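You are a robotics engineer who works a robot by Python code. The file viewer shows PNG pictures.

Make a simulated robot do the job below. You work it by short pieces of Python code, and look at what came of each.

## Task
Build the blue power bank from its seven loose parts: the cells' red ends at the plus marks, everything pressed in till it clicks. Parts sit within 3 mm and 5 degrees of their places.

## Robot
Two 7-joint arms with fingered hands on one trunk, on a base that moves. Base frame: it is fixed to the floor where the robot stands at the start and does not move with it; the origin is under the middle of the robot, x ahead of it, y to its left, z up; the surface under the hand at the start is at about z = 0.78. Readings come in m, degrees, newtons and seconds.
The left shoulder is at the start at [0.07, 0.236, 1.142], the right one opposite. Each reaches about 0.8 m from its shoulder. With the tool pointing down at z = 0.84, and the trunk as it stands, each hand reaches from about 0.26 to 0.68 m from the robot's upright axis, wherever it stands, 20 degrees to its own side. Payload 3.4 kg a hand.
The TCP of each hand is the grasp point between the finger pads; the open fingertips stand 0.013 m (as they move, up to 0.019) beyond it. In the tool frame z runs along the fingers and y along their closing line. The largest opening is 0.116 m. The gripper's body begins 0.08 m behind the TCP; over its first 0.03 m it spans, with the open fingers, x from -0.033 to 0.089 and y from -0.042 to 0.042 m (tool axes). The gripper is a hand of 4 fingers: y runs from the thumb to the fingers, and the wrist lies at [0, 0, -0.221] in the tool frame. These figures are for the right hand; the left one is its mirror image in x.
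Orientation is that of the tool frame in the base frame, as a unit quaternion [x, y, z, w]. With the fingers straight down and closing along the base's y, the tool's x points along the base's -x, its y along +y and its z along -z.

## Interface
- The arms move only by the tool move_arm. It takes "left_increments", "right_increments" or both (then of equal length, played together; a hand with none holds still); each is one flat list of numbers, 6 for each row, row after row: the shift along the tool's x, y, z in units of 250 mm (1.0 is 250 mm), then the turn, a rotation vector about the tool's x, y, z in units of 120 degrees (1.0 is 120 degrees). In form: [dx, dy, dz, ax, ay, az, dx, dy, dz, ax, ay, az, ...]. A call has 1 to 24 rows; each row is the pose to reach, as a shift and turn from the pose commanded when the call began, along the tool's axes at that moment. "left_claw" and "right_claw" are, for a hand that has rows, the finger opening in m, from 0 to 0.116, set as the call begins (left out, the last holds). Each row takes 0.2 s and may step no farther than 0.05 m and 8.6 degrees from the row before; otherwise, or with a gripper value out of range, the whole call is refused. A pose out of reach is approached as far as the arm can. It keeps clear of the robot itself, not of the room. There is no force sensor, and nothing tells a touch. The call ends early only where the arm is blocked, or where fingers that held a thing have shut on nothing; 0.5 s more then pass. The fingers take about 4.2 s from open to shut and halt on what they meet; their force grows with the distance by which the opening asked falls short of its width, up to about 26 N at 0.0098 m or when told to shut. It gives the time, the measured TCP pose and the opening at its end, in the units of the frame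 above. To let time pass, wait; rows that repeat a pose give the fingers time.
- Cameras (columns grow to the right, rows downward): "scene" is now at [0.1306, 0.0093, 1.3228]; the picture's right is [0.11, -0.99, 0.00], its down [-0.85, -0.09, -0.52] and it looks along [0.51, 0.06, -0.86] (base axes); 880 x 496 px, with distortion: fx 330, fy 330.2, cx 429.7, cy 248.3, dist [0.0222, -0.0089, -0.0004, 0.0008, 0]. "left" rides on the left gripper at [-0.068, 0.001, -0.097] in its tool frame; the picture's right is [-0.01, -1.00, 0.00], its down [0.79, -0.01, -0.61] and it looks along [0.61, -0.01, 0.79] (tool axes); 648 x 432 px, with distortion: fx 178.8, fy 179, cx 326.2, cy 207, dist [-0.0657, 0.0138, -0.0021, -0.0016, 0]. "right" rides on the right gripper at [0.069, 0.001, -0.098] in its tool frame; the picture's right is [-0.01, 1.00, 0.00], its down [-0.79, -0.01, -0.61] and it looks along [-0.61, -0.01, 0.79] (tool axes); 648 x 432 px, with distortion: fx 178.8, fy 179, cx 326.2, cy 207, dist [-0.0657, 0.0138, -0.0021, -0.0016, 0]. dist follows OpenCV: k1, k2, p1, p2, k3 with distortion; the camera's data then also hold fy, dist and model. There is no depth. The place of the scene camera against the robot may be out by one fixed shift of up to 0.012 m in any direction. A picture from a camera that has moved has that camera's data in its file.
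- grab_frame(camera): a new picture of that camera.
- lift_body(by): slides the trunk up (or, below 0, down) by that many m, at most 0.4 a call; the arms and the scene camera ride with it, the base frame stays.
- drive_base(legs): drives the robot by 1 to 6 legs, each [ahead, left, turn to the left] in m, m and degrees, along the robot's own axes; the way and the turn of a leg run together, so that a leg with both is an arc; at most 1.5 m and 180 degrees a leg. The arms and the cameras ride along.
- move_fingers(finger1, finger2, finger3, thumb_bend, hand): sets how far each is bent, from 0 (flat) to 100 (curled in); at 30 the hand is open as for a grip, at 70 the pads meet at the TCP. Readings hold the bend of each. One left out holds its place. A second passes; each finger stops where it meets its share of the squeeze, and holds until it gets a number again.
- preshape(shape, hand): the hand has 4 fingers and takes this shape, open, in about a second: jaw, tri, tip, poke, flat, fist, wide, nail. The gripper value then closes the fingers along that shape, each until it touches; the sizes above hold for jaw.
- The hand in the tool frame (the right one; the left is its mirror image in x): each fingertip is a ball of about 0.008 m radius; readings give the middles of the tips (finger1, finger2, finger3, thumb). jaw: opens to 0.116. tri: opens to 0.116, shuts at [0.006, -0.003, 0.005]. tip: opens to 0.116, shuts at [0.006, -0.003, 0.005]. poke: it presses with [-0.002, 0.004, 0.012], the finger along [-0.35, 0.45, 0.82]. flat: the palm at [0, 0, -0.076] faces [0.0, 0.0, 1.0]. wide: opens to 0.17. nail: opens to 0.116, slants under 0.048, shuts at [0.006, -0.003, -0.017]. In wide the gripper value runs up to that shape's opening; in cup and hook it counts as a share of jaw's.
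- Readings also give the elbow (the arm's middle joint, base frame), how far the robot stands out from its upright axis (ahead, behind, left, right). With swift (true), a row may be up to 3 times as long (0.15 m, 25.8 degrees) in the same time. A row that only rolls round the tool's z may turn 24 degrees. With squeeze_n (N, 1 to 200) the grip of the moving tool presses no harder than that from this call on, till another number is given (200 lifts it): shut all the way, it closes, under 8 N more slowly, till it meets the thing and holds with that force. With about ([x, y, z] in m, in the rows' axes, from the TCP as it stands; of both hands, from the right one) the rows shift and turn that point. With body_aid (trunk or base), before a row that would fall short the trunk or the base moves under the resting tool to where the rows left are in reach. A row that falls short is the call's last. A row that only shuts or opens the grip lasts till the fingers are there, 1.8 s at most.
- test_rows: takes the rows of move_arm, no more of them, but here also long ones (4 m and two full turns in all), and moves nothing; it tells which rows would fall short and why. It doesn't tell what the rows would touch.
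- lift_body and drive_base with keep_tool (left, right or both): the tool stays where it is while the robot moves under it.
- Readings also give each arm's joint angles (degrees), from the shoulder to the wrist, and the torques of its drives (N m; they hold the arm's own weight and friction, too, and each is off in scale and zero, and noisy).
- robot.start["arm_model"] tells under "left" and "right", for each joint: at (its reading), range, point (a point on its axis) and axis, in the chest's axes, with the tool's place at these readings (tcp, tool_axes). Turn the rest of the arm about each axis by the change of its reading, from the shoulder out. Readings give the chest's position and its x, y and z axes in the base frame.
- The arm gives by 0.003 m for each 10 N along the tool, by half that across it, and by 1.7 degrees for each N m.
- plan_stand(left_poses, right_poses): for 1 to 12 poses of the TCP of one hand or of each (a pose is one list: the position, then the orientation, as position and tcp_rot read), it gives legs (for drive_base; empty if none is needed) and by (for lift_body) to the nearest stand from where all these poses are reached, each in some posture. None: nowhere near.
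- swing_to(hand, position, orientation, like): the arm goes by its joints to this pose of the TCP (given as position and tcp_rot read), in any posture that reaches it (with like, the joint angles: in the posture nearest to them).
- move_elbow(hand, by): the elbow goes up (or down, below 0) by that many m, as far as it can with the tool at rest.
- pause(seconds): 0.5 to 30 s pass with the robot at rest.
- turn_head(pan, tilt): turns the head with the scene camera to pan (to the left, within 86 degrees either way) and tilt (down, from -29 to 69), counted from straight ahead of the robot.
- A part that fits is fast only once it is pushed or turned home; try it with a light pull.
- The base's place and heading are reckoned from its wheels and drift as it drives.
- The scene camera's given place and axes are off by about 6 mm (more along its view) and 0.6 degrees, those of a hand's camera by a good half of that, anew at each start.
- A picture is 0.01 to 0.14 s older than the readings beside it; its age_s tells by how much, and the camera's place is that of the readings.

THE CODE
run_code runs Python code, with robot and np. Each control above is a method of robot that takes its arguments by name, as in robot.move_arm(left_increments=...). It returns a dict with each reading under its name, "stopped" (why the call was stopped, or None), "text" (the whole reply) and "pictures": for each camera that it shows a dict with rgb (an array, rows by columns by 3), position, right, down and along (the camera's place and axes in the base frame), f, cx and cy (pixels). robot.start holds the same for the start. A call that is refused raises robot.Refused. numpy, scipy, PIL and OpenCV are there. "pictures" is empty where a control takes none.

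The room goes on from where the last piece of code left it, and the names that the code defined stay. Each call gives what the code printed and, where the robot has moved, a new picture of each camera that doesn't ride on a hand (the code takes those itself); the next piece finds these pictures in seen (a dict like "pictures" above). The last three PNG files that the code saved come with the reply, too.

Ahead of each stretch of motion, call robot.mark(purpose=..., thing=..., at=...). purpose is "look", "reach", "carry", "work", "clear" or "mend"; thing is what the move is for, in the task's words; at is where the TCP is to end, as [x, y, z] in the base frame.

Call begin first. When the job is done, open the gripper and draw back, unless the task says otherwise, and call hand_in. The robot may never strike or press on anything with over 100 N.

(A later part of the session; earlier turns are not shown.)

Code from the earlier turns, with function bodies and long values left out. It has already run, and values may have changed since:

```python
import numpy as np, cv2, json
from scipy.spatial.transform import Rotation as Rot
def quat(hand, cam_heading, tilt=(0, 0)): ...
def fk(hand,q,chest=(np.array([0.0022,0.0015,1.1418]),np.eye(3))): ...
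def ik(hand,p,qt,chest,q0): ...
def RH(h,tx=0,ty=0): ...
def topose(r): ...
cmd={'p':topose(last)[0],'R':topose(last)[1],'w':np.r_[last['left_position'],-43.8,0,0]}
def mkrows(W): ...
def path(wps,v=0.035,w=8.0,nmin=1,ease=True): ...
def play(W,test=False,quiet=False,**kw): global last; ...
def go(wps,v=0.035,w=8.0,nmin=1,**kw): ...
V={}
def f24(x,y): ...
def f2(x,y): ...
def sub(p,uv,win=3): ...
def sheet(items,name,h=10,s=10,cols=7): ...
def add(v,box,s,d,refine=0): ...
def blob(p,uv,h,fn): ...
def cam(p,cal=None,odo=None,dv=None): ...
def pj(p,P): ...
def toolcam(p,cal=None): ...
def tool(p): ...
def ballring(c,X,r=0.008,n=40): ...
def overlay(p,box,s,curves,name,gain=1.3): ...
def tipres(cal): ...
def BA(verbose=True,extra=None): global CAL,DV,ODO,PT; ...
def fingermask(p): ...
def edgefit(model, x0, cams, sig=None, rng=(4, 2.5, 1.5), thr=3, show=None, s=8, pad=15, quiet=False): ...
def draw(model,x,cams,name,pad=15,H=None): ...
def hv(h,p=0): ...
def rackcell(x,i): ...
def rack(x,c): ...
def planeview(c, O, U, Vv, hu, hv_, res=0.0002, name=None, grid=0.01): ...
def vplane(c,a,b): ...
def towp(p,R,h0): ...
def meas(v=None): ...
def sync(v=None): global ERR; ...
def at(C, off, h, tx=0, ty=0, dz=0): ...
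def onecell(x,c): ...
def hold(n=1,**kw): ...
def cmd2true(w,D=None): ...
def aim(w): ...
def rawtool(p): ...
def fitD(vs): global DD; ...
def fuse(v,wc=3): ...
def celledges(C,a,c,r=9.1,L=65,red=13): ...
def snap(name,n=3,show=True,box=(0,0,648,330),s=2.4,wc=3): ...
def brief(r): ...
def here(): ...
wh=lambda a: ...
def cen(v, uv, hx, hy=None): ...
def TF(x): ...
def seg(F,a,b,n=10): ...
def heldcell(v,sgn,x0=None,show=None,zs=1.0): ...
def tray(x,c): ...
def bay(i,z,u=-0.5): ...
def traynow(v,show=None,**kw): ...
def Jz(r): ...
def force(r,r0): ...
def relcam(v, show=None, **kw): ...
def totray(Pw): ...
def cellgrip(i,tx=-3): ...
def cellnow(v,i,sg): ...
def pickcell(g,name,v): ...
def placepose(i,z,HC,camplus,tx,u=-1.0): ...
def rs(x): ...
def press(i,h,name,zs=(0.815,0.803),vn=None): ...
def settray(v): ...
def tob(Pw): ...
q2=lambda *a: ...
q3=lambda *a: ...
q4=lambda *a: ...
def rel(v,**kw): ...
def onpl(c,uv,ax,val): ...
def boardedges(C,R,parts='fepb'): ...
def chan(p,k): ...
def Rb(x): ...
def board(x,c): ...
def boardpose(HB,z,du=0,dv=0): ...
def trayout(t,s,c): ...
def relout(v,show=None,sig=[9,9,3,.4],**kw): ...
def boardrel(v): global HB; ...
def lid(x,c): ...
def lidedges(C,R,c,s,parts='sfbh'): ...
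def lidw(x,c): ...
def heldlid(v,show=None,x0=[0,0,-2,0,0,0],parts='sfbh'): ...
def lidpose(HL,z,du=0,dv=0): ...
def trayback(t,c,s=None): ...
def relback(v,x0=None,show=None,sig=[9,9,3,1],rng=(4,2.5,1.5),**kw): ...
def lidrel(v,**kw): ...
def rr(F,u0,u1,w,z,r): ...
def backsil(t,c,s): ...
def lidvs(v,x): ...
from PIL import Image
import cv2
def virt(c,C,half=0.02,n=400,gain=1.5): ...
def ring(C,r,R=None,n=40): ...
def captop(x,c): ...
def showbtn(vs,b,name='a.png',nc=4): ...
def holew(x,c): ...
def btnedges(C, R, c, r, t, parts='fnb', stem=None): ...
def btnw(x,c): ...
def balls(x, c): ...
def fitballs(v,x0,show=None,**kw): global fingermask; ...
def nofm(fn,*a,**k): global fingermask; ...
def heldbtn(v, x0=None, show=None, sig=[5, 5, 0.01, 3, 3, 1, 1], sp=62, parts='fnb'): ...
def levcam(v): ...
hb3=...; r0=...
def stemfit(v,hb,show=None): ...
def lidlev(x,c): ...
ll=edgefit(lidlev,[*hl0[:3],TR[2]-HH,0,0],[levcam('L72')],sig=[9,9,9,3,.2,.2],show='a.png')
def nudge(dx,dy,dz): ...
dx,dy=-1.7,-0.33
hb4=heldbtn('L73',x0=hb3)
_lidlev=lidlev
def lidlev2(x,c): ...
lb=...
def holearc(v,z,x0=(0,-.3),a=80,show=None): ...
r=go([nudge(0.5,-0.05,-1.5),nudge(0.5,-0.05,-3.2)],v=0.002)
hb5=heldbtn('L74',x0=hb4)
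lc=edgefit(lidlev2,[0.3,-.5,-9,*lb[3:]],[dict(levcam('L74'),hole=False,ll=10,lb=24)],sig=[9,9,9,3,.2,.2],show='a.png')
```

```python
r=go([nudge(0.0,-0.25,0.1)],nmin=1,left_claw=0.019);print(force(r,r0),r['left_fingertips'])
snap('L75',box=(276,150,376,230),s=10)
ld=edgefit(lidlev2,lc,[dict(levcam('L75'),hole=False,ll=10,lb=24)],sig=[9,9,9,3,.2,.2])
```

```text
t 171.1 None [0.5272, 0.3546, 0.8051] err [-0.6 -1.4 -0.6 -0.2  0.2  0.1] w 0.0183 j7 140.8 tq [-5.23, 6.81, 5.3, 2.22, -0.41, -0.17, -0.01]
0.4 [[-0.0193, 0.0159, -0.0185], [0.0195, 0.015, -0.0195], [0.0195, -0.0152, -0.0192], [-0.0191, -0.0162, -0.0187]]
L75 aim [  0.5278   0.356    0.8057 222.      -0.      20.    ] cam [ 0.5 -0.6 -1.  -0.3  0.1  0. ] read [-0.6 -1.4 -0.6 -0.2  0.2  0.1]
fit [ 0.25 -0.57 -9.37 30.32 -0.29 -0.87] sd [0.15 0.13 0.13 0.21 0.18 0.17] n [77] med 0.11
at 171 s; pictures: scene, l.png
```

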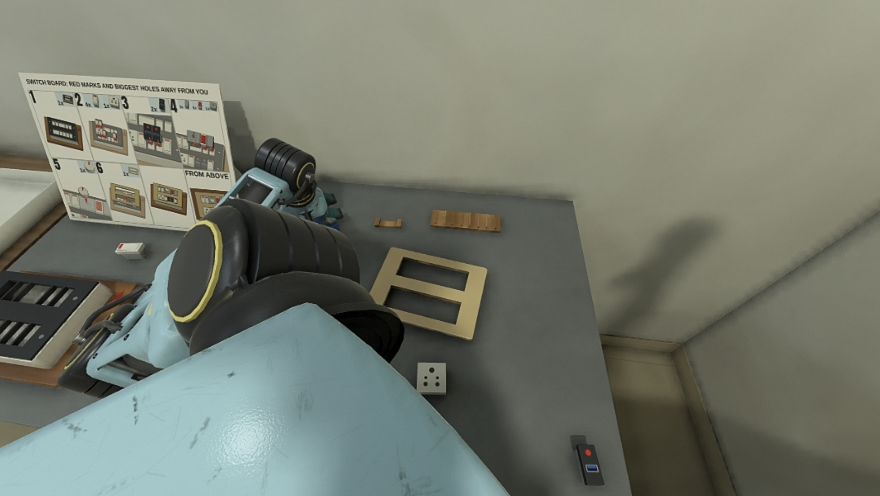

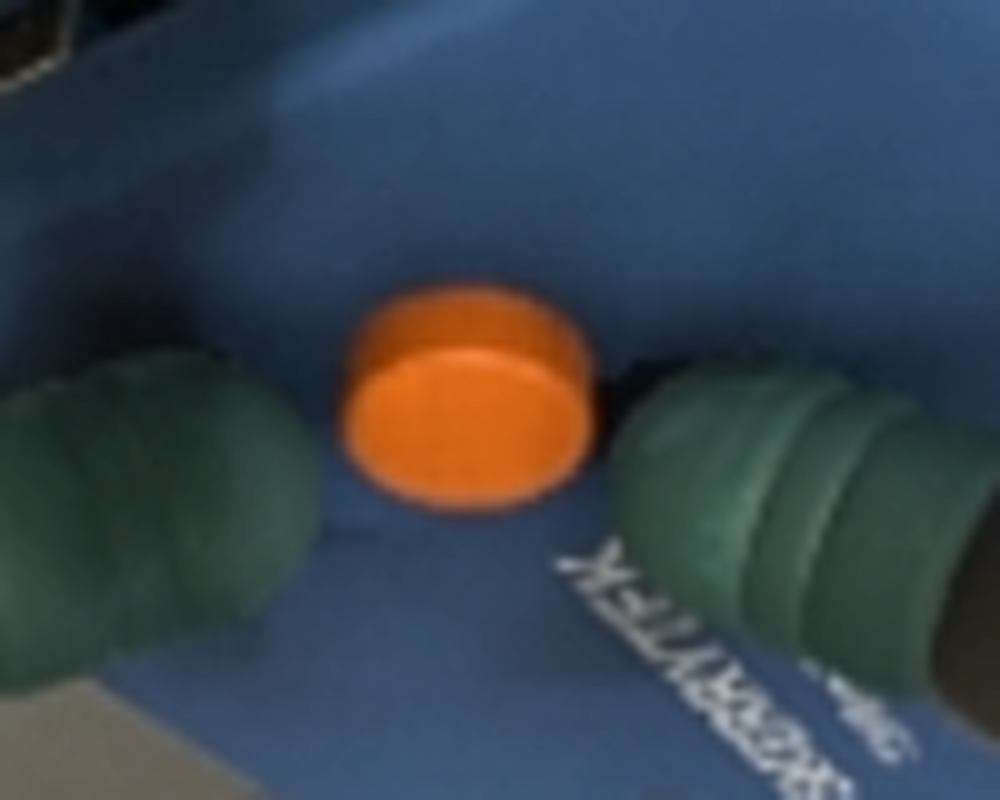

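```python
def btnheight(v,l0,show=None,parts='fnb',sp=80):
    l=edgefit(lidlev2,l0,[dict(levcam(v),hole=False,ll=10,lb=24)],sig=[9,9,9,.3,.05,.05])
    b=heldbtn(v,x0=[l[0],l[1],l[2]+5.5,0,0,7.35,4.8],sig=[.01,3,3,1,.3,.05,.05],sp=sp,parts=parts,show=show)
    print(v,'cap top over lid',round(b[2]-l[2],2),'side offset',round(b[1]-l[1],2));return l,b
ld,bd=btnheight('L75',ld,show='a.png')
w_rel=cmd['w'].copy()
robot.mark(purpose='work',thing='button',at=list(map(float,here()[:3]+[0,0,0.004])))
r=play([nudge(0,0,5),nudge(0,0,9)],left_claw=0.0);print(force(r,r0),r['left_fingertips'])
snap('L76',box=(276,150,376,230),s=10)
```

```text
fit [ 0.25 -0.57 -9.38 30.32 -0.29 -0.86] sd [0.11 0.08 0.09 0.14 0.05 0.05] n [77] med 0.11
fit [ 0.25 -0.4  -3.46  0.1   0.27  7.33  4.77] sd [0.01 0.07 0.06 0.68 0.3  0.04 0.05] n [64] med 0.12
L75 cap top over lid 5.92 side offset 0.17
t 172.1 None [0.5295, 0.3557, 0.8151] err [ 1.7 -0.3  0.4 -0.2  0.2  0.1] w 0.0002 j7 140.9 tq [-4.15, 8.51, 5.79, 2.39, -0.3, -0.07, 0.01]
-2.8 [[-0.0193, 0.0071, -0.0176], [0.0189, 0.0065, -0.0168], [0.019, -0.0068, -0.0165], [-0.0193, -0.0069, -0.0171]]
L76 aim [  0.5278   0.356    0.8147 222.      -0.      20.    ] cam [ 0.6 -0.8 -1.2 -0.2  0.2  0.2] read [ 1.7 -0.3  0.4 -0.2  0.2  0.1]
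at 172 s; pictures: scene, a.png, l.png
```

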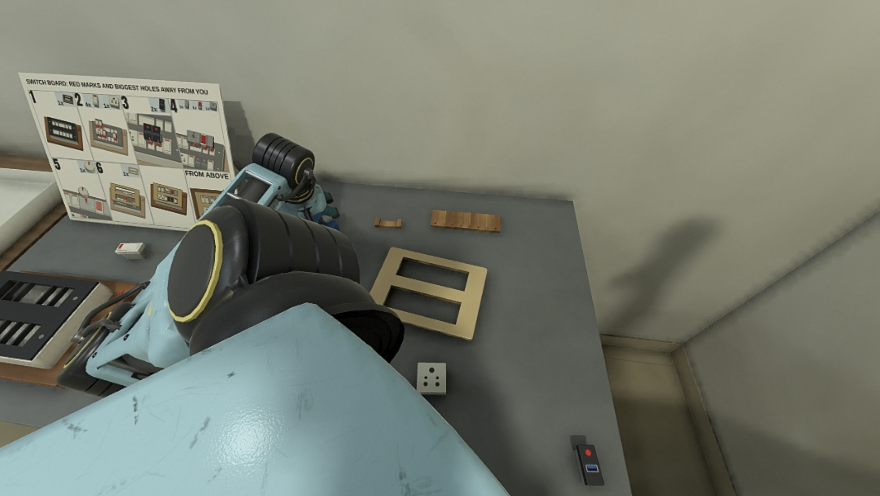

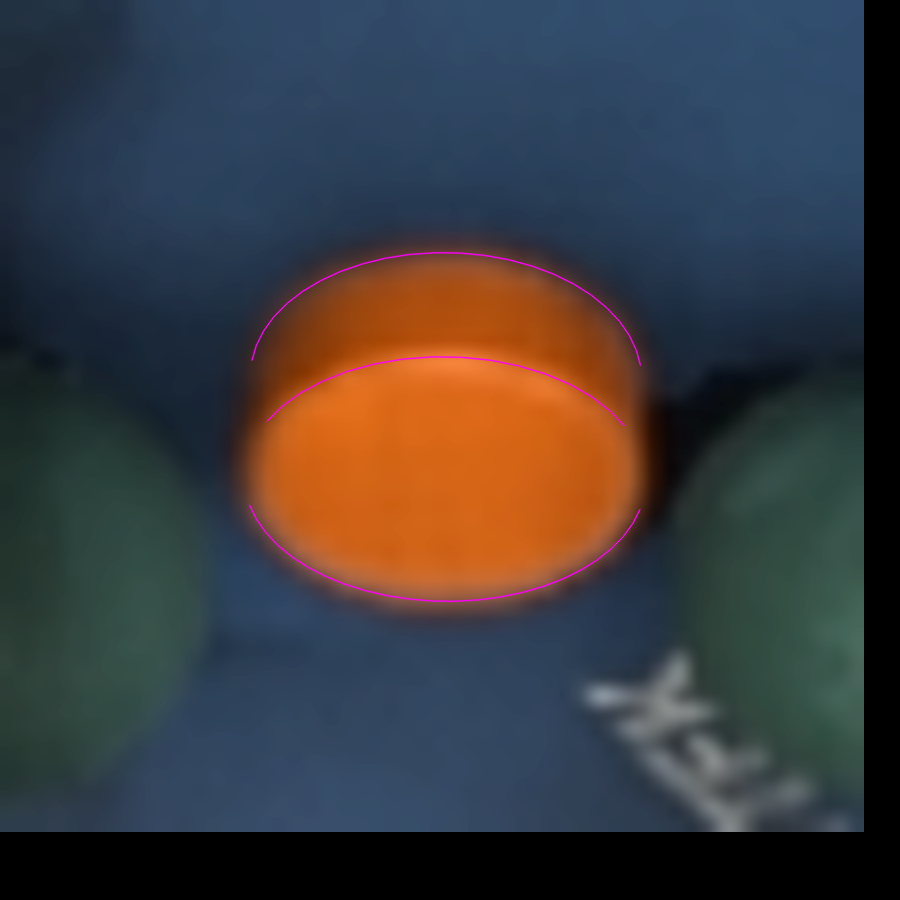

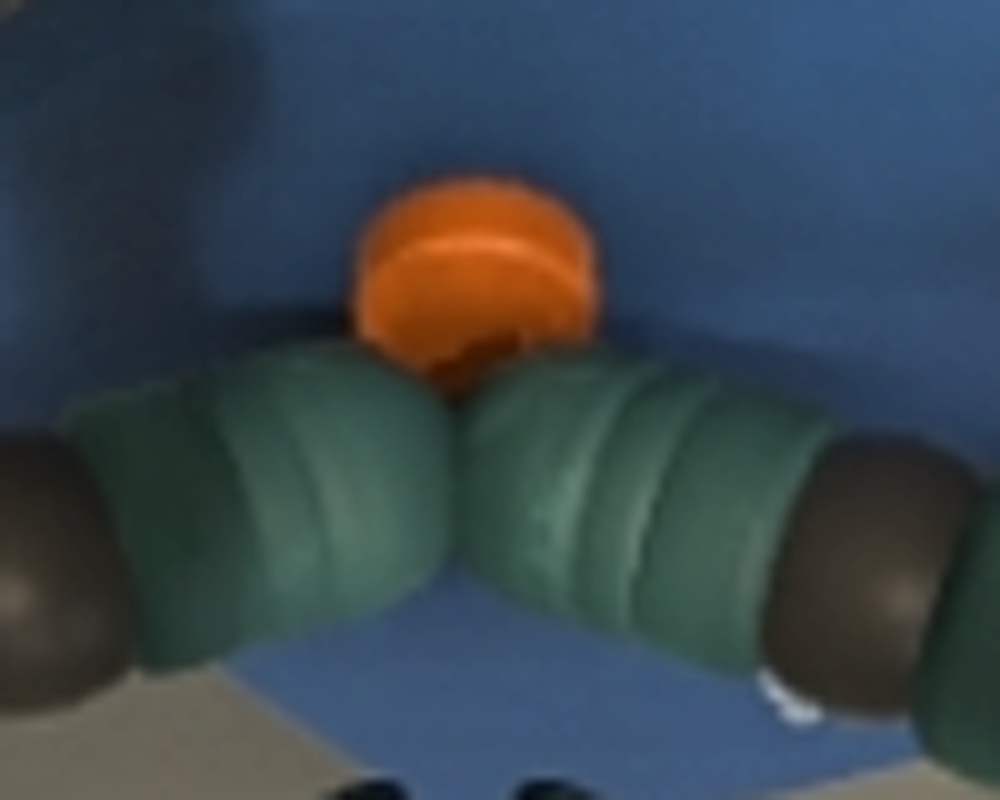

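```python
le,be=btnheight('L76',[0.3,-.9,-18.3,*ld[3:]],parts='nb')
r0=V['L73']['r']
r=go([nudge(0,-0.6,-2),nudge(0,-0.6,-8.5)],v=0.003,squeeze_n=200);print(force(r,r0),r['left_fingertips'])
snap('L77',box=(276,150,376,230),s=10,wc=0)
lf,bf=btnheight('L77',[0.3,-.3,-14.5,*ld[3:]],parts='nb',sp=45,show='a.png')
```

```text
fit [  0.37  -0.87 -18.15  30.64  -0.3   -0.84] sd [0.1  0.08 0.09 0.14 0.05 0.05] n [79] med 0.09
fit [  0.37  -0.78 -11.96  -0.04   0.14   7.34   4.75] sd [0.01 0.09 0.13 0.89 0.3  0.05 0.05] n [39] med 0.21
L76 cap top over lid 6.19 side offset 0.09
t 173.6 None [0.5259, 0.355, 0.8084] err [-1.5 -1.4  2.2 -0.1  0.1  0. ] w 0.0002 j7 140.7 tq [-5.06, 4.13, 2.73, 0.81, 0.04, 0.23, -0.06]
9.5 [[-0.0186, 0.0045, -0.0196], [0.0185, 0.0052, -0.0189], [0.0197, -0.0046, -0.0187], [-0.0185, -0.0047, -0.0205]]
L77 aim [  0.5274   0.3564   0.8062 222.      -0.      20.    ] cam [ 0.2 -1.6  3.  -0.3  0.2 -0. ] read [-1.5 -1.4  2.2 -0.1  0.1  0. ]
fit [ -0.59  -0.42 -13.01  30.56  -0.3   -0.84] sd [0.11 0.1  0.1  0.19 0.05 0.05] n [68] med 0.09
fit [-0.59 -0.34 -8.21 -0.    0.15  7.35  4.75] sd [0.01 0.19 0.12 1.   0.3  0.05 0.05] n [40] med 0.21
L77 cap top over lid 4.8 side offset 0.08
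at 174 s; pictures: scene, l.png, a.png
```

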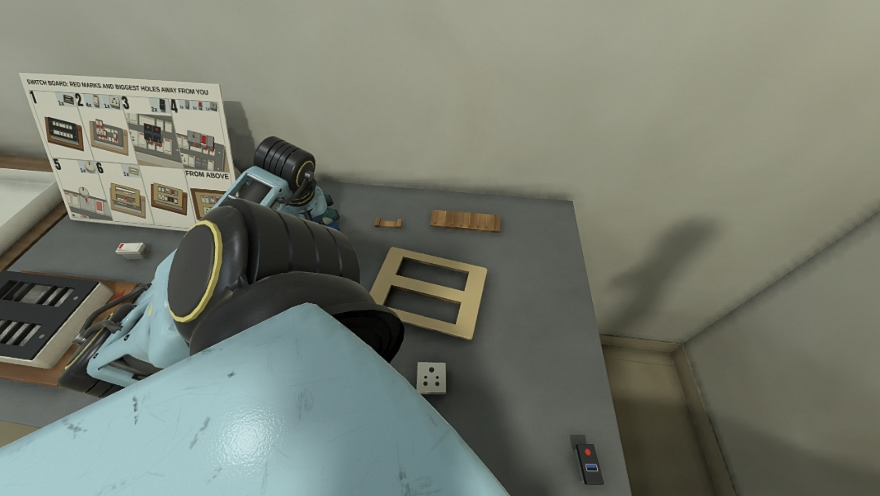

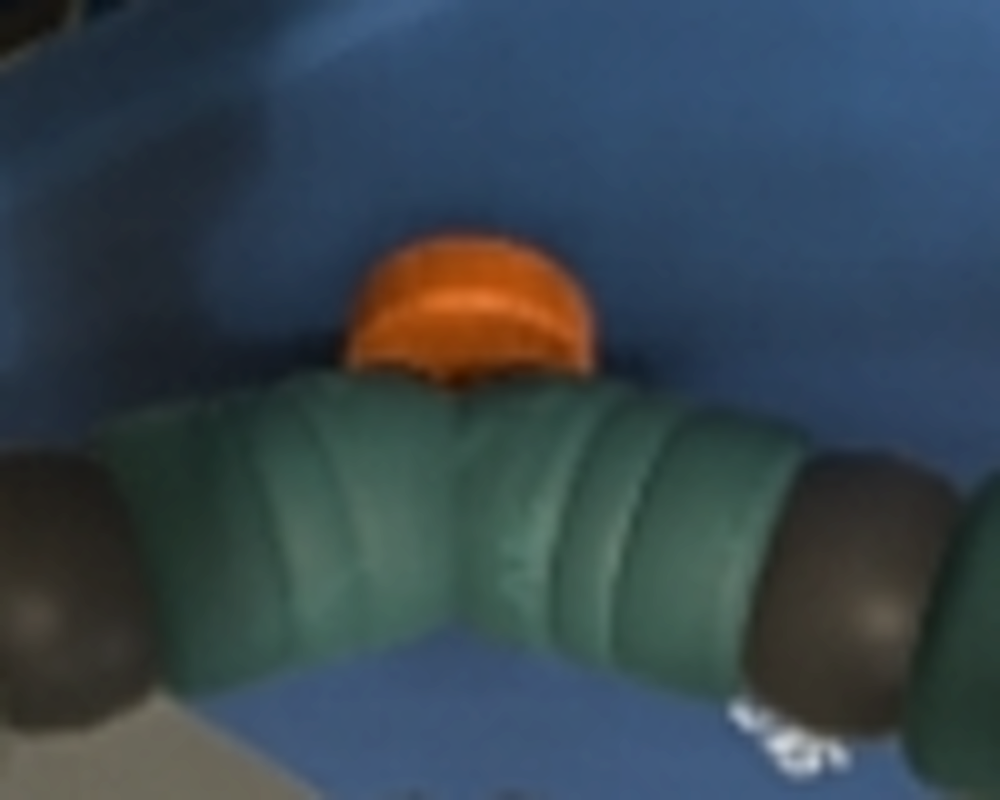

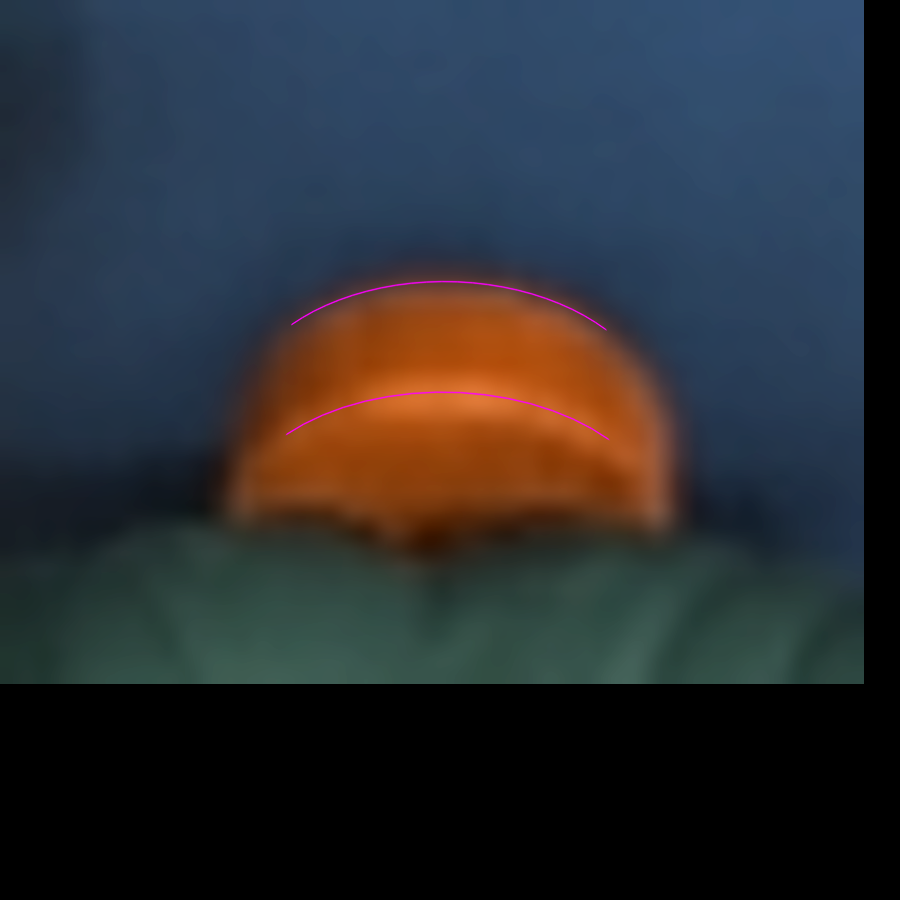

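```python
r=go([nudge(0,0,-3.0)],v=0.003,nmin=2);print(force(r,r0),r['left_fingertips'])
snap('L78',box=(276,150,376,230),s=10,wc=0)
lg,bg=btnheight('L78',lf,parts='nb',sp=45,show='a.png')
```

```text
t 174.2 None [0.5274, 0.3534, 0.8085] err [-0.  -3.   5.3 -0.1  0.1  0. ] w 0.0002 j7 140.6 tq [-5.29, 4.2, 1.19, 0.22, 0.57, 0.27, -0.05]
12.4 [[-0.0186, 0.0045, -0.0196], [0.0185, 0.0052, -0.0189], [0.0197, -0.0046, -0.0187], [-0.0185, -0.0047, -0.0205]]
L78 aim [  0.5274   0.3564   0.8032 222.      -0.      20.    ] cam [-0.9 -1.9  5.6 -0.1  0.  -0.1] read [-0.  -3.   5.3 -0.1  0.1  0. ]
fit [ -0.5   -0.46 -12.44  30.6   -0.33  -0.81] sd [0.12 0.1  0.11 0.19 0.05 0.05] n [67] med 0.1
fit [-0.5  -0.46 -7.94  0.06  0.16  7.34  4.75] sd [0.01 0.26 0.12 1.   0.3  0.05 0.05] n [40] med 0.33
L78 cap top over lid 4.5 side offset 0.0
at 174 s; pictures: scene, l.png, a.png
```

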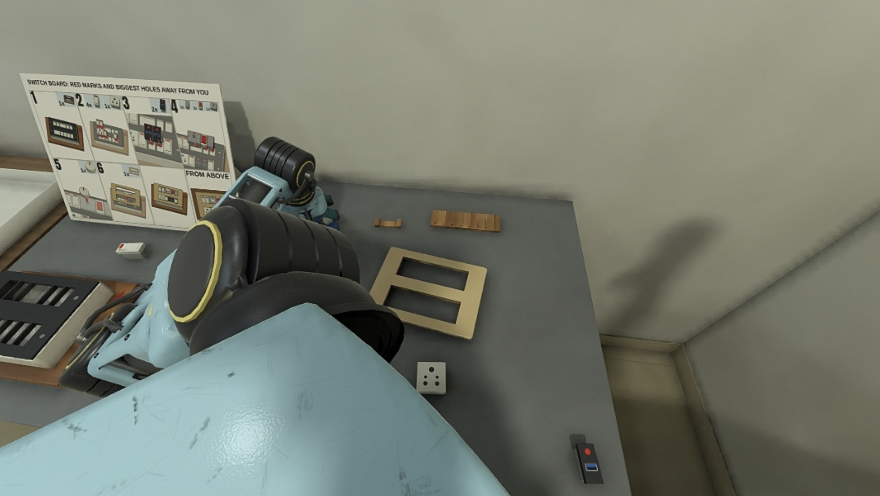

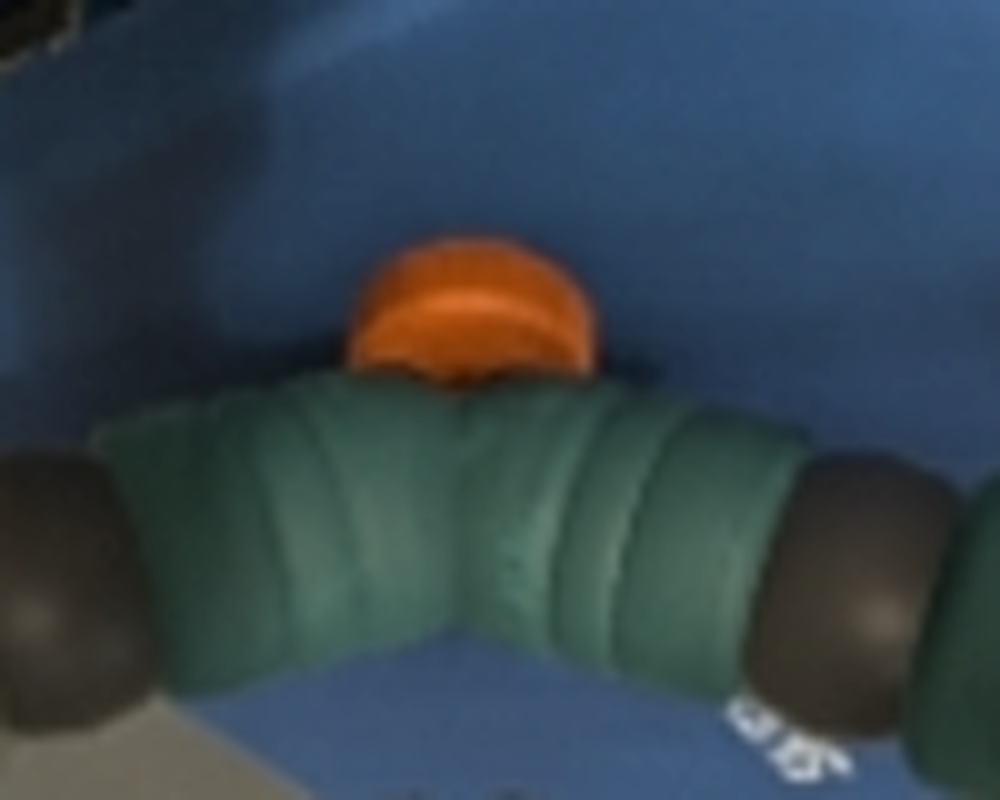

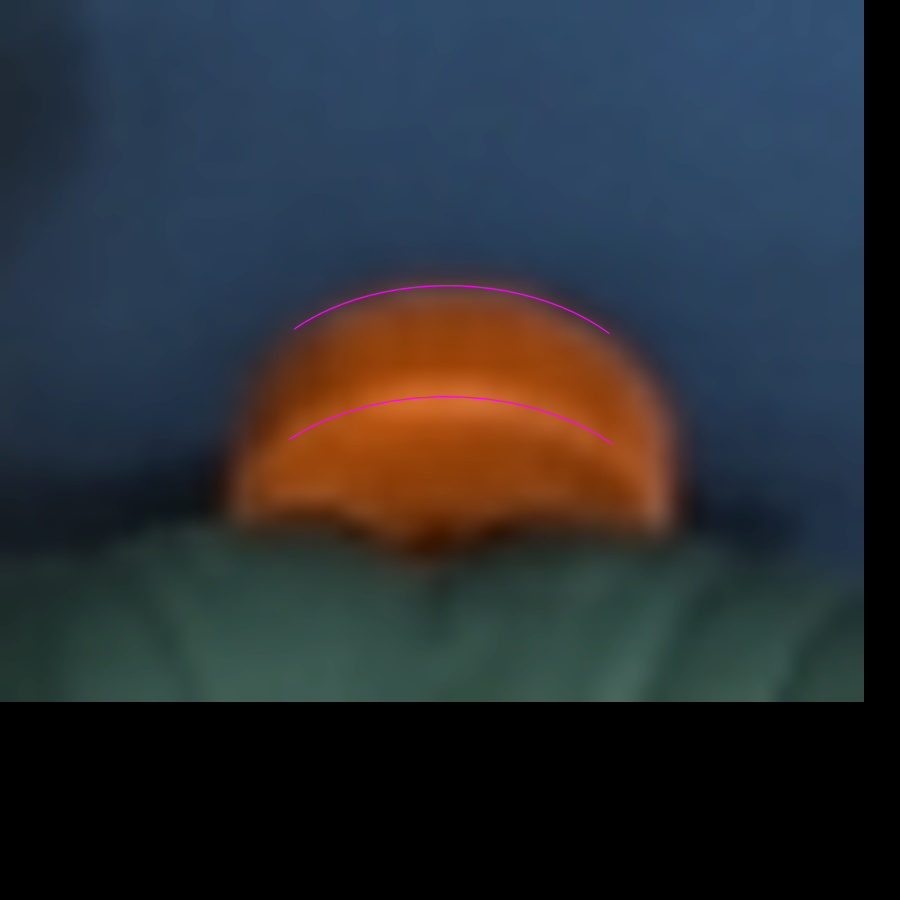

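```python
r=go([nudge(0,0,7.5)],v=0.005,nmin=2,squeeze_n=6);print(force(r,r0),r['left_fingertips'])
r=play([nudge(0,0,3)],left_claw=0.019);print(force(r,r0),r['left_fingertips'])
snap('L79',box=(276,150,376,230),s=10)
lh,bh=btnheight('L79',[0.3,-.4,-17,*ld[3:]],show='a.png')
_=btnheight('L79',[0.3,-.4,-17,*ld[3:]],parts='nb')
```

```text
t 175.2 None [0.5261, 0.3561, 0.8111] err [-1.3 -0.3  0.4 -0.2  0.2  0.1] w 0.0002 j7 140.6 tq [-5.1, 6.69, 4.77, 1.81, -0.42, -0.14, -0.01]
2.2 [[-0.0192, 0.0048, -0.0171], [0.0195, 0.0048, -0.0187], [0.0191, -0.0054, -0.018], [-0.0188, -0.0051, -0.0171]]
t 176.0 None [0.5274, 0.3562, 0.8145] err [-0.  -0.2  0.8 -0.3  0.1  0. ] w 0.0186 j7 140.6 tq [-4.16, 8.52, 5.17, 2.29, -0.46, -0.21, 0.03]
-1.3 [[-0.02, 0.0168, -0.017], [0.0183, 0.0171, -0.0166], [0.0192, -0.0171, -0.0173], [-0.0188, -0.0174, -0.0174]]
L79 aim [  0.5274   0.3564   0.8137 222.      -0.      20.    ] cam [ 0.2 -0.4  0.2 -0.2  0.1  0.1] read [-0.  -0.2  0.8 -0.3  0.1  0. ]
fit [  0.19   0.56 -17.54  30.34  -0.3   -0.83] sd [0.1  0.08 0.1  0.14 0.05 0.05] n [80] med 0.1
fit [  0.19   0.2  -11.18   0.03   0.16   7.34   4.77] sd [0.01 0.07 0.06 0.69 0.29 0.04 0.05] n [64] med 0.1
L79 cap top over lid 6.36 side offset -0.36
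fit [  0.19   0.56 -17.54  30.34  -0.3   -0.83] sd [0.1  0.08 0.1  0.14 0.05 0.05] n [80] med 0.1
fit [  0.19   0.18 -11.19  -0.08   0.12   7.34   4.77] sd [0.01 0.08 0.11 0.81 0.3  0.05 0.05] n [40] med 0.19
L79 cap top over lid 6.36 side offset -0.37
at 176 s; pictures: scene, l.png, a.png
```

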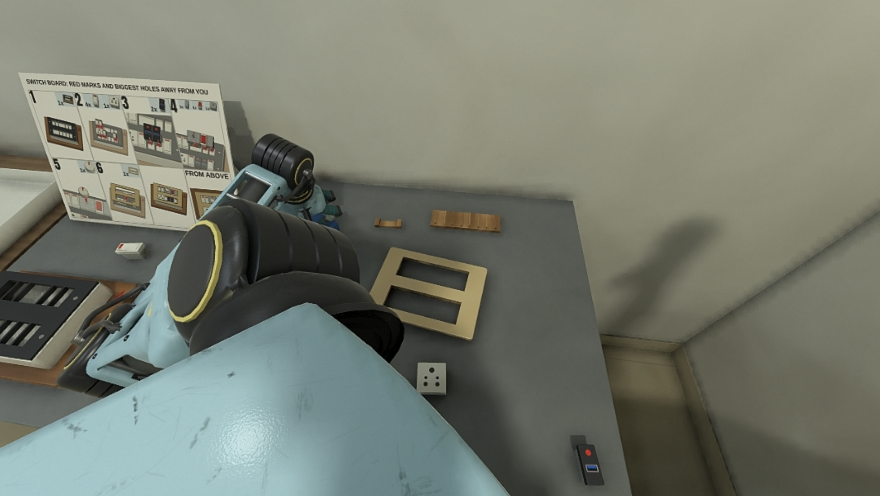

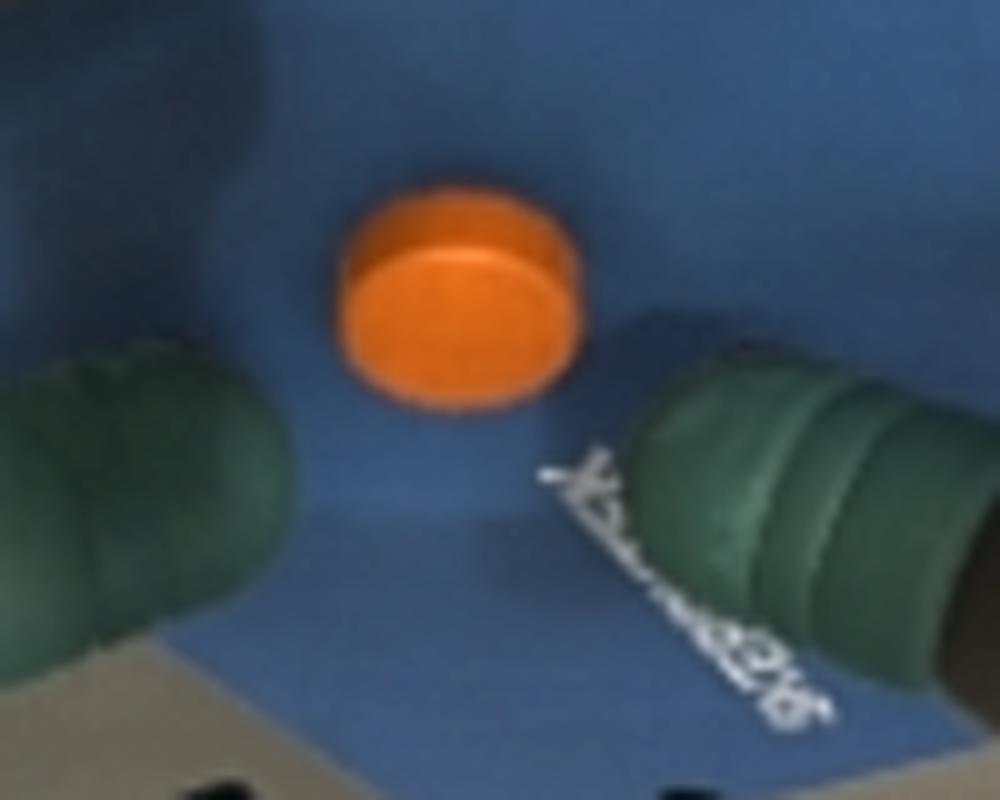

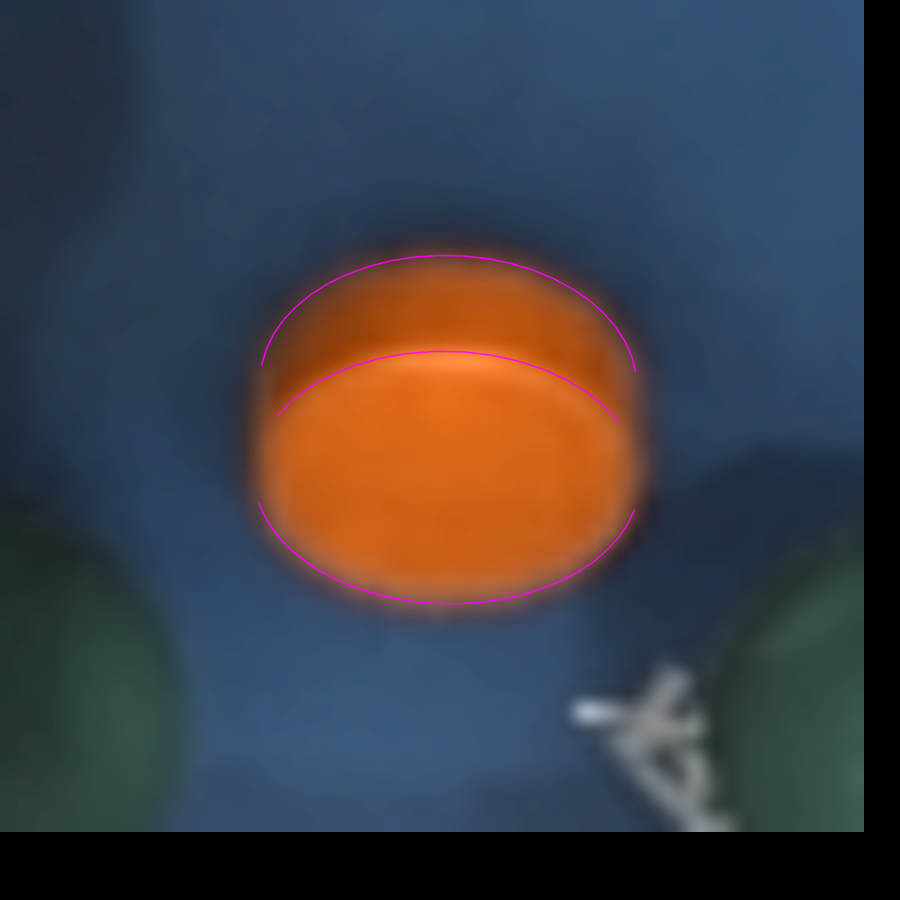

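```python
def lidplane(v,l,z=0,half=30,n=600):
    R=Rot.from_euler('xy',l[4:6],degrees=True)*Rot.from_euler('z',l[3]-30.4,degrees=True)
    a=np.linspace(-half,half,n);Y,X=np.meshgrid(-a,-a-12);P=(l[:3]+R.apply(np.c_[X.ravel(),Y.ravel(),np.full(X.size,z)]))/1000
    uv=pj(levcam(v),P).reshape(n,n,2).astype(np.float32);return cv2.remap(V[v]['rgb'],uv[...,0],uv[...,1],cv2.INTER_CUBIC)
tiles=[]
for v,l in (('L73',lb),('L75',ld),('L76',le),('L77',lf),('L78',lg),('L79',lh)):
    t=np.clip(255*(lidplane(v,l,n=480)/255.)**0.6*1.2,0,255).astype(np.uint8);cv2.putText(t,v,(5,20),0,0.7,(255,255,255),2)
    cv2.circle(t,(240,144),38,(255,0,255),1);cv2.circle(t,(240,144),59,(0,255,0),1);tiles.append(t)
Image.fromarray(np.vstack([np.hstack(tiles[:3]),np.hstack(tiles[3:])])).save('a.png')
for ref,ns in (('L15',['L16','L17']),('L25',['L26','L27']),('L47',['L48','L49','L50_782','L50_779','L51','L52'])):
    for n in ns: print(n,force(V[n]['r'],V[ref]['r']),V[n]['r']['left_position'],np.round(V[n]['cmd'][2],4))
```

```text
L16 19.7 [0.5295, 0.3825, 0.8124] 0.8046
L17 33.1 [0.5295, 0.3825, 0.8123] 0.8006
L26 6.9 [0.5127, 0.3875, 0.8189] 0.8146
L27 28.8 [0.5112, 0.3872, 0.8128] 0.8016
L48 -0.4 [0.5148, 0.357, 0.8085] 0.807
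L49 2.1 [0.5148, 0.3573, 0.8045] 0.801
L50_782 7.9 [0.5157, 0.3584, 0.8021] 0.7975
L50_779 21.7 [0.5155, 0.3583, 0.8018] 0.794
L51 30.7 [0.5154, 0.3583, 0.8016] 0.791
L52 -4.0 [0.514, 0.3577, 0.8053] 0.8045
at 176 s; pictures: a.png
```

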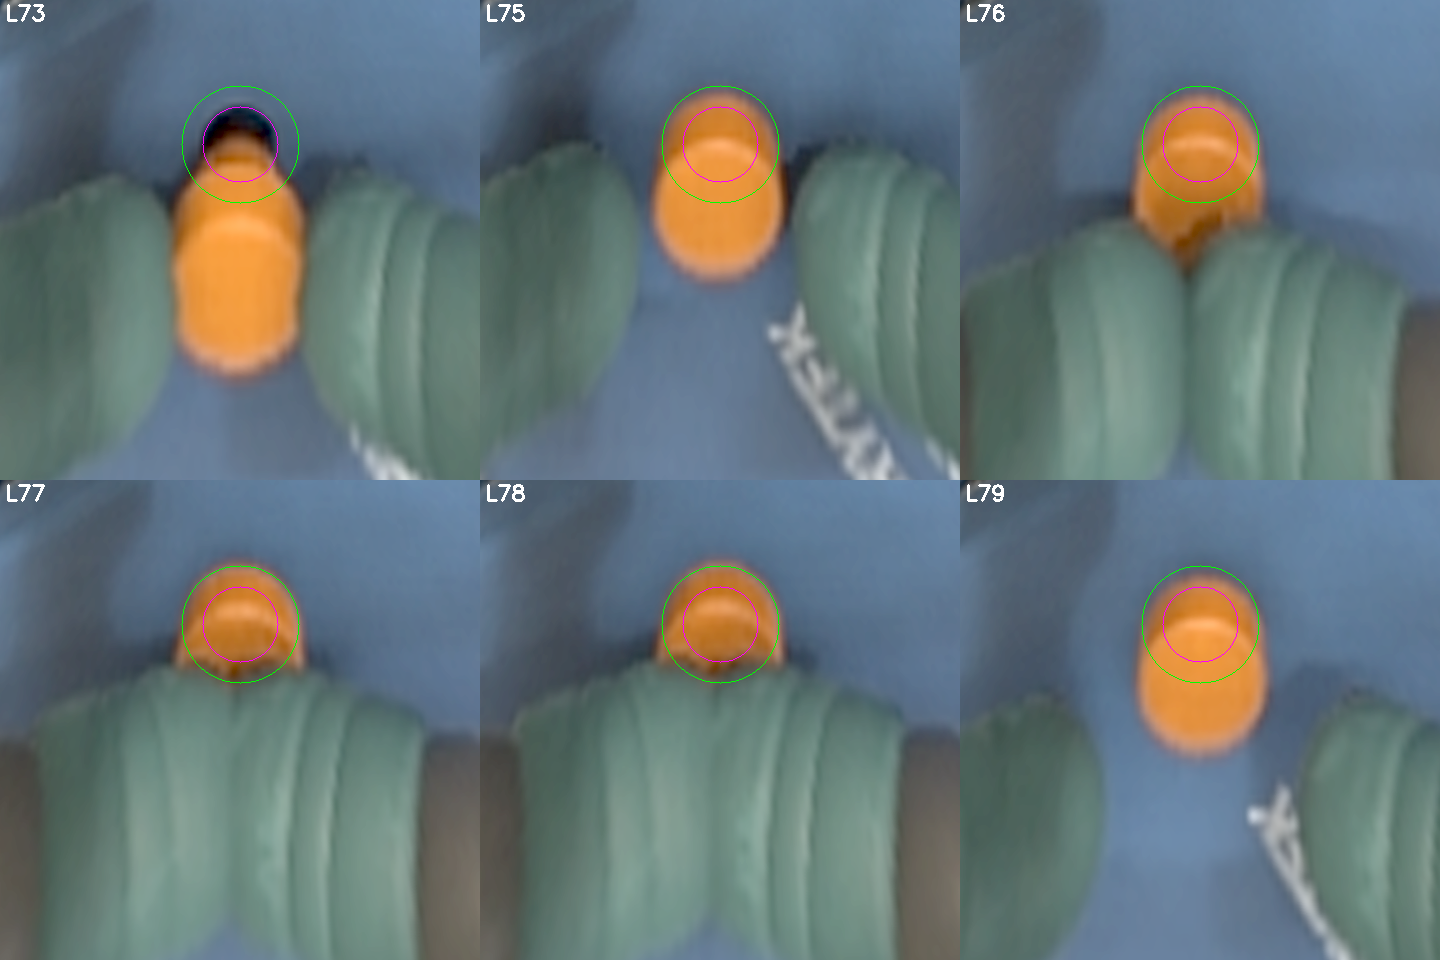

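```python
robot.mark(purpose='work',thing='button',at=list(map(float,here()[:3]+[0,0,-0.008])))
r=go([nudge(0,0.2,-7.9)],v=0.005);print(force(r,r0),r['left_fingertips'])
snap('L80',box=(276,150,376,230),s=10,show='b.png')
li,bi=btnheight('L80',[0.2,0.3,-10,*ld[3:]])
r=play([nudge(0,0,-0.4)],left_claw=0.006,squeeze_n=7);print(force(r,r0),r['left_fingertips'])
snap('L81',box=(276,150,376,230),s=10)
lj,bj=btnheight('L81',li,sp=55,show='a.png')
```

```text
t 176.8 None [0.5287, 0.3558, 0.8064] err [ 1.1 -0.5  0.6 -0.3  0.1  0. ] w 0.0191 j7 140.6 tq [-4.21, 6.59, 4.97, 1.78, -0.29, -0.13, -0.06]
1.9 [[-0.02, 0.0168, -0.017], [0.0193, 0.0184, -0.0162], [0.0192, -0.0171, -0.0173], [-0.0188, -0.0174, -0.0174]]
L80 aim [  0.5276   0.3563   0.8058 222.      -0.      20.    ] cam [ 0.9 -0.8  0.2 -0.2  0.2  0.1] read [ 1.1 -0.5  0.6 -0.3  0.1  0. ]
fit [  0.81  -0.67 -10.17  30.39  -0.28  -0.85] sd [0.1  0.08 0.09 0.14 0.05 0.05] n [76] med 0.1
fit [ 0.81 -0.8  -3.9   0.29  0.17  7.31  4.75] sd [0.01 0.08 0.07 0.7  0.29 0.04 0.05] n [62] med 0.18
L80 cap top over lid 6.27 side offset -0.13
t 178.1 None [0.5289, 0.3559, 0.806] err [ 1.3 -0.4  0.6 -0.3  0.1  0. ] w 0.0085 j7 140.5 tq [-4.45, 7.74, 5.12, 2.09, -0.32, -0.03, -0.01]
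0.0 [[-0.0188, 0.0115, -0.0179], [0.019, 0.0089, -0.0184], [0.0183, -0.009, -0.0189], [-0.0189, -0.0123, -0.018]]
L81 aim [  0.5276   0.3563   0.8054 222.      -0.      20.    ] cam [-0.1  0.6  0.8 -0.3  0.3  0.1] read [ 1.3 -0.4  0.6 -0.3  0.1  0. ]
fit [ 0.91 -0.02 -9.64 30.52 -0.28 -0.85] sd [0.11 0.09 0.09 0.18 0.05 0.05] n [68] med 0.1
fit [ 0.91  0.06 -3.51  0.09  0.22  7.36  4.75] sd [0.01 0.12 0.07 0.85 0.29 0.04 0.05] n [56] med 0.18
L81 cap top over lid 6.13 side offset 0.08
at 178 s; pictures: scene, b.png, l.png, a.png
```

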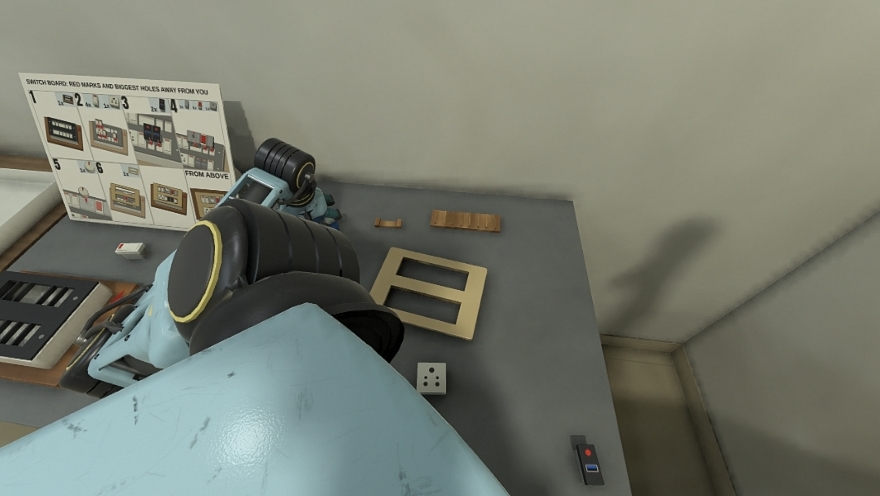

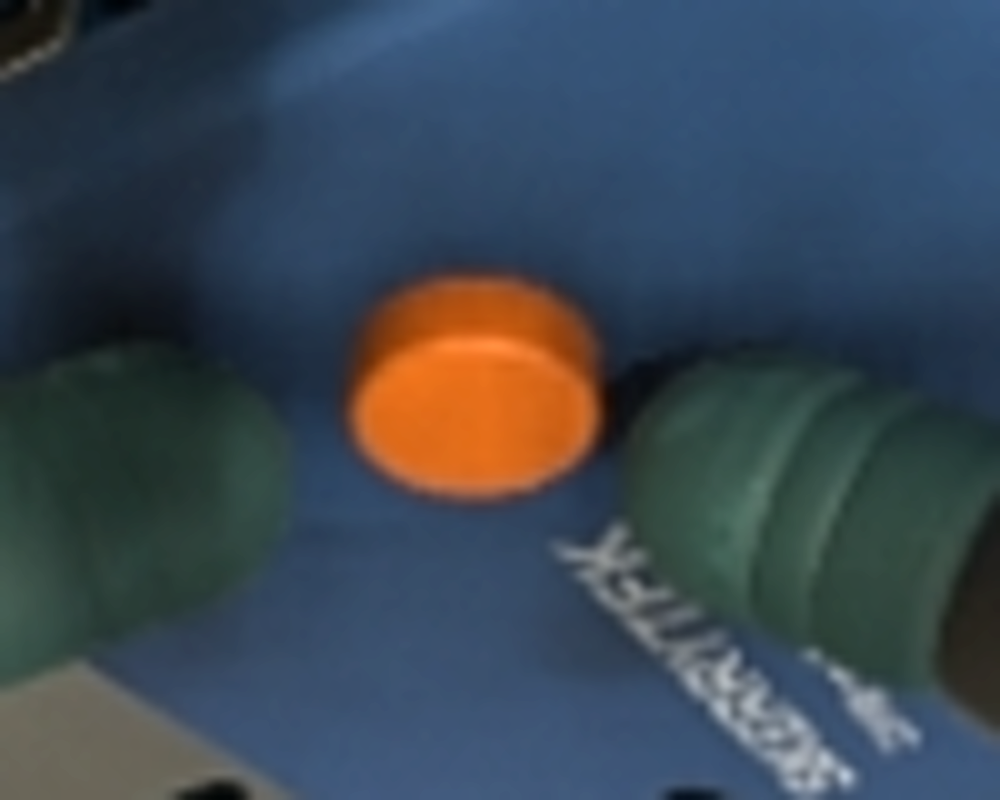

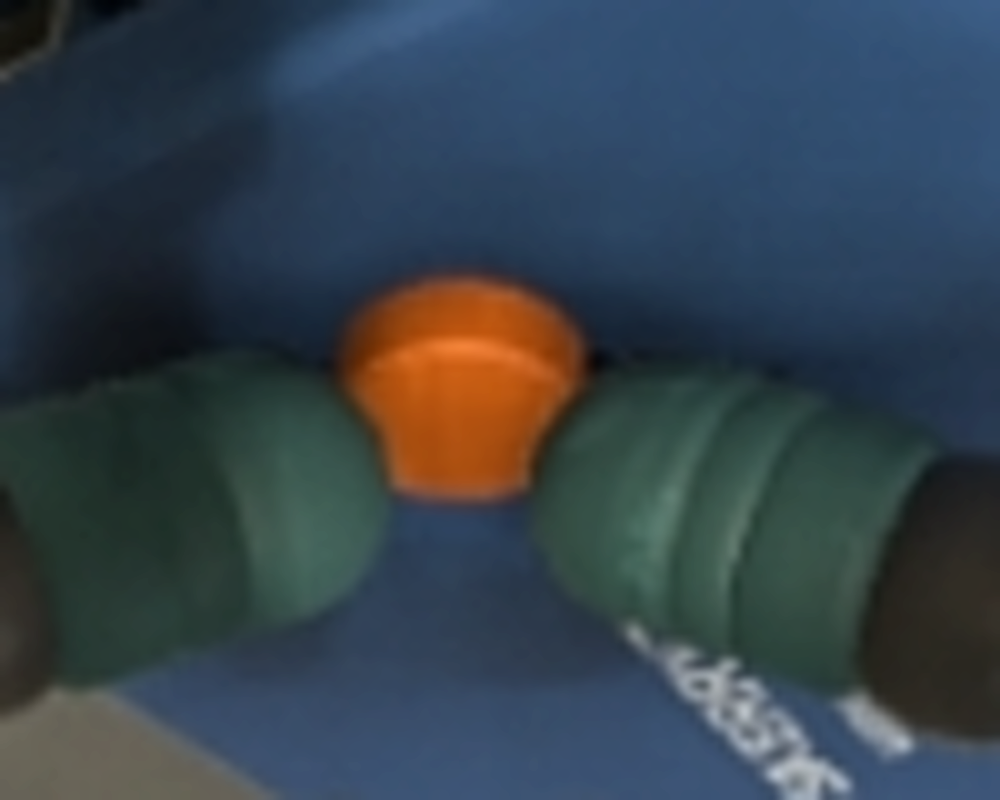

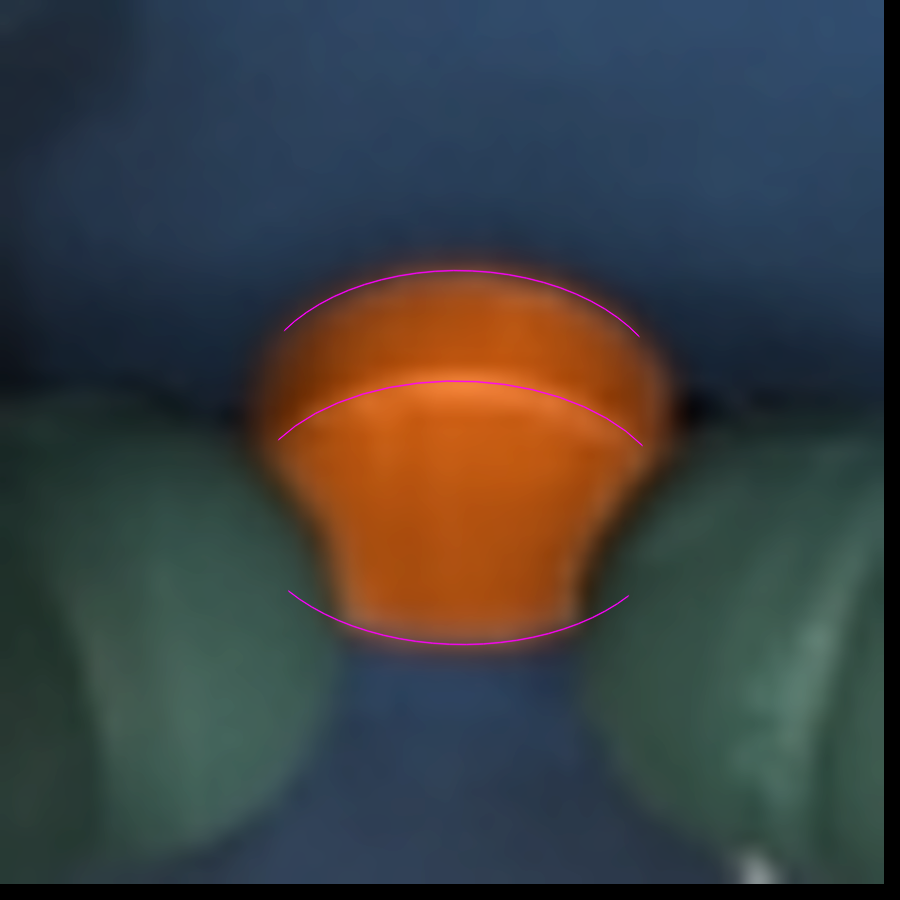

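```python
r=go([nudge(0,0,3.0)],v=0.002);print(force(r,r0),r['left_fingertips'])
snap('L82',box=(276,150,376,230),s=10)
lk=edgefit(lidlev2,[0.9,0,-11.5,*ld[3:]],[dict(levcam('L82'),hole=False,ll=10,lb=24)],sig=[9,9,9,1,1,1])
lk,bk=btnheight('L82',lk,sp=45)
Image.fromarray(np.vstack([overlay(V[n],(200,80,460,240),4,[],None,gain=1.6) for n in ('L81','L82')])).save('a.png')
```

```text
t 179.2 None [0.5278, 0.3554, 0.8074] err [ 0.2 -0.9 -1.  -0.3  0.1  0. ] w 0.0056 j7 140.5 tq [-4.52, 8.01, 5.33, 2.31, -0.14, -0.18, 0.0]
-0.8 [[-0.0184, 0.0111, -0.0174], [0.019, 0.0089, -0.0184], [0.0183, -0.009, -0.0189], [-0.0182, -0.0101, -0.018]]
L82 aim [  0.5276   0.3563   0.8084 222.      -0.      20.    ] cam [ 1.2 -0.9 -0.3 -0.2  0.   0. ] read [ 0.2 -0.9 -1.  -0.3  0.1  0. ]
fit [  0.74   0.02 -11.97  30.71  -0.37  -0.82] sd [0.31 0.22 0.28 0.24 0.46 0.48] n [73] med 0.08
fit [  0.74   0.02 -11.97  30.71  -0.37  -0.81] sd [0.11 0.09 0.09 0.17 0.05 0.05] n [70] med 0.09
fit [ 0.74  0.55 -5.75  0.2   0.24  7.36  4.75] sd [0.01 0.18 0.07 0.95 0.3  0.04 0.05] n [53] med 0.19
L82 cap top over lid 6.22 side offset 0.53
at 179 s; pictures: scene, l.png, a.png
```

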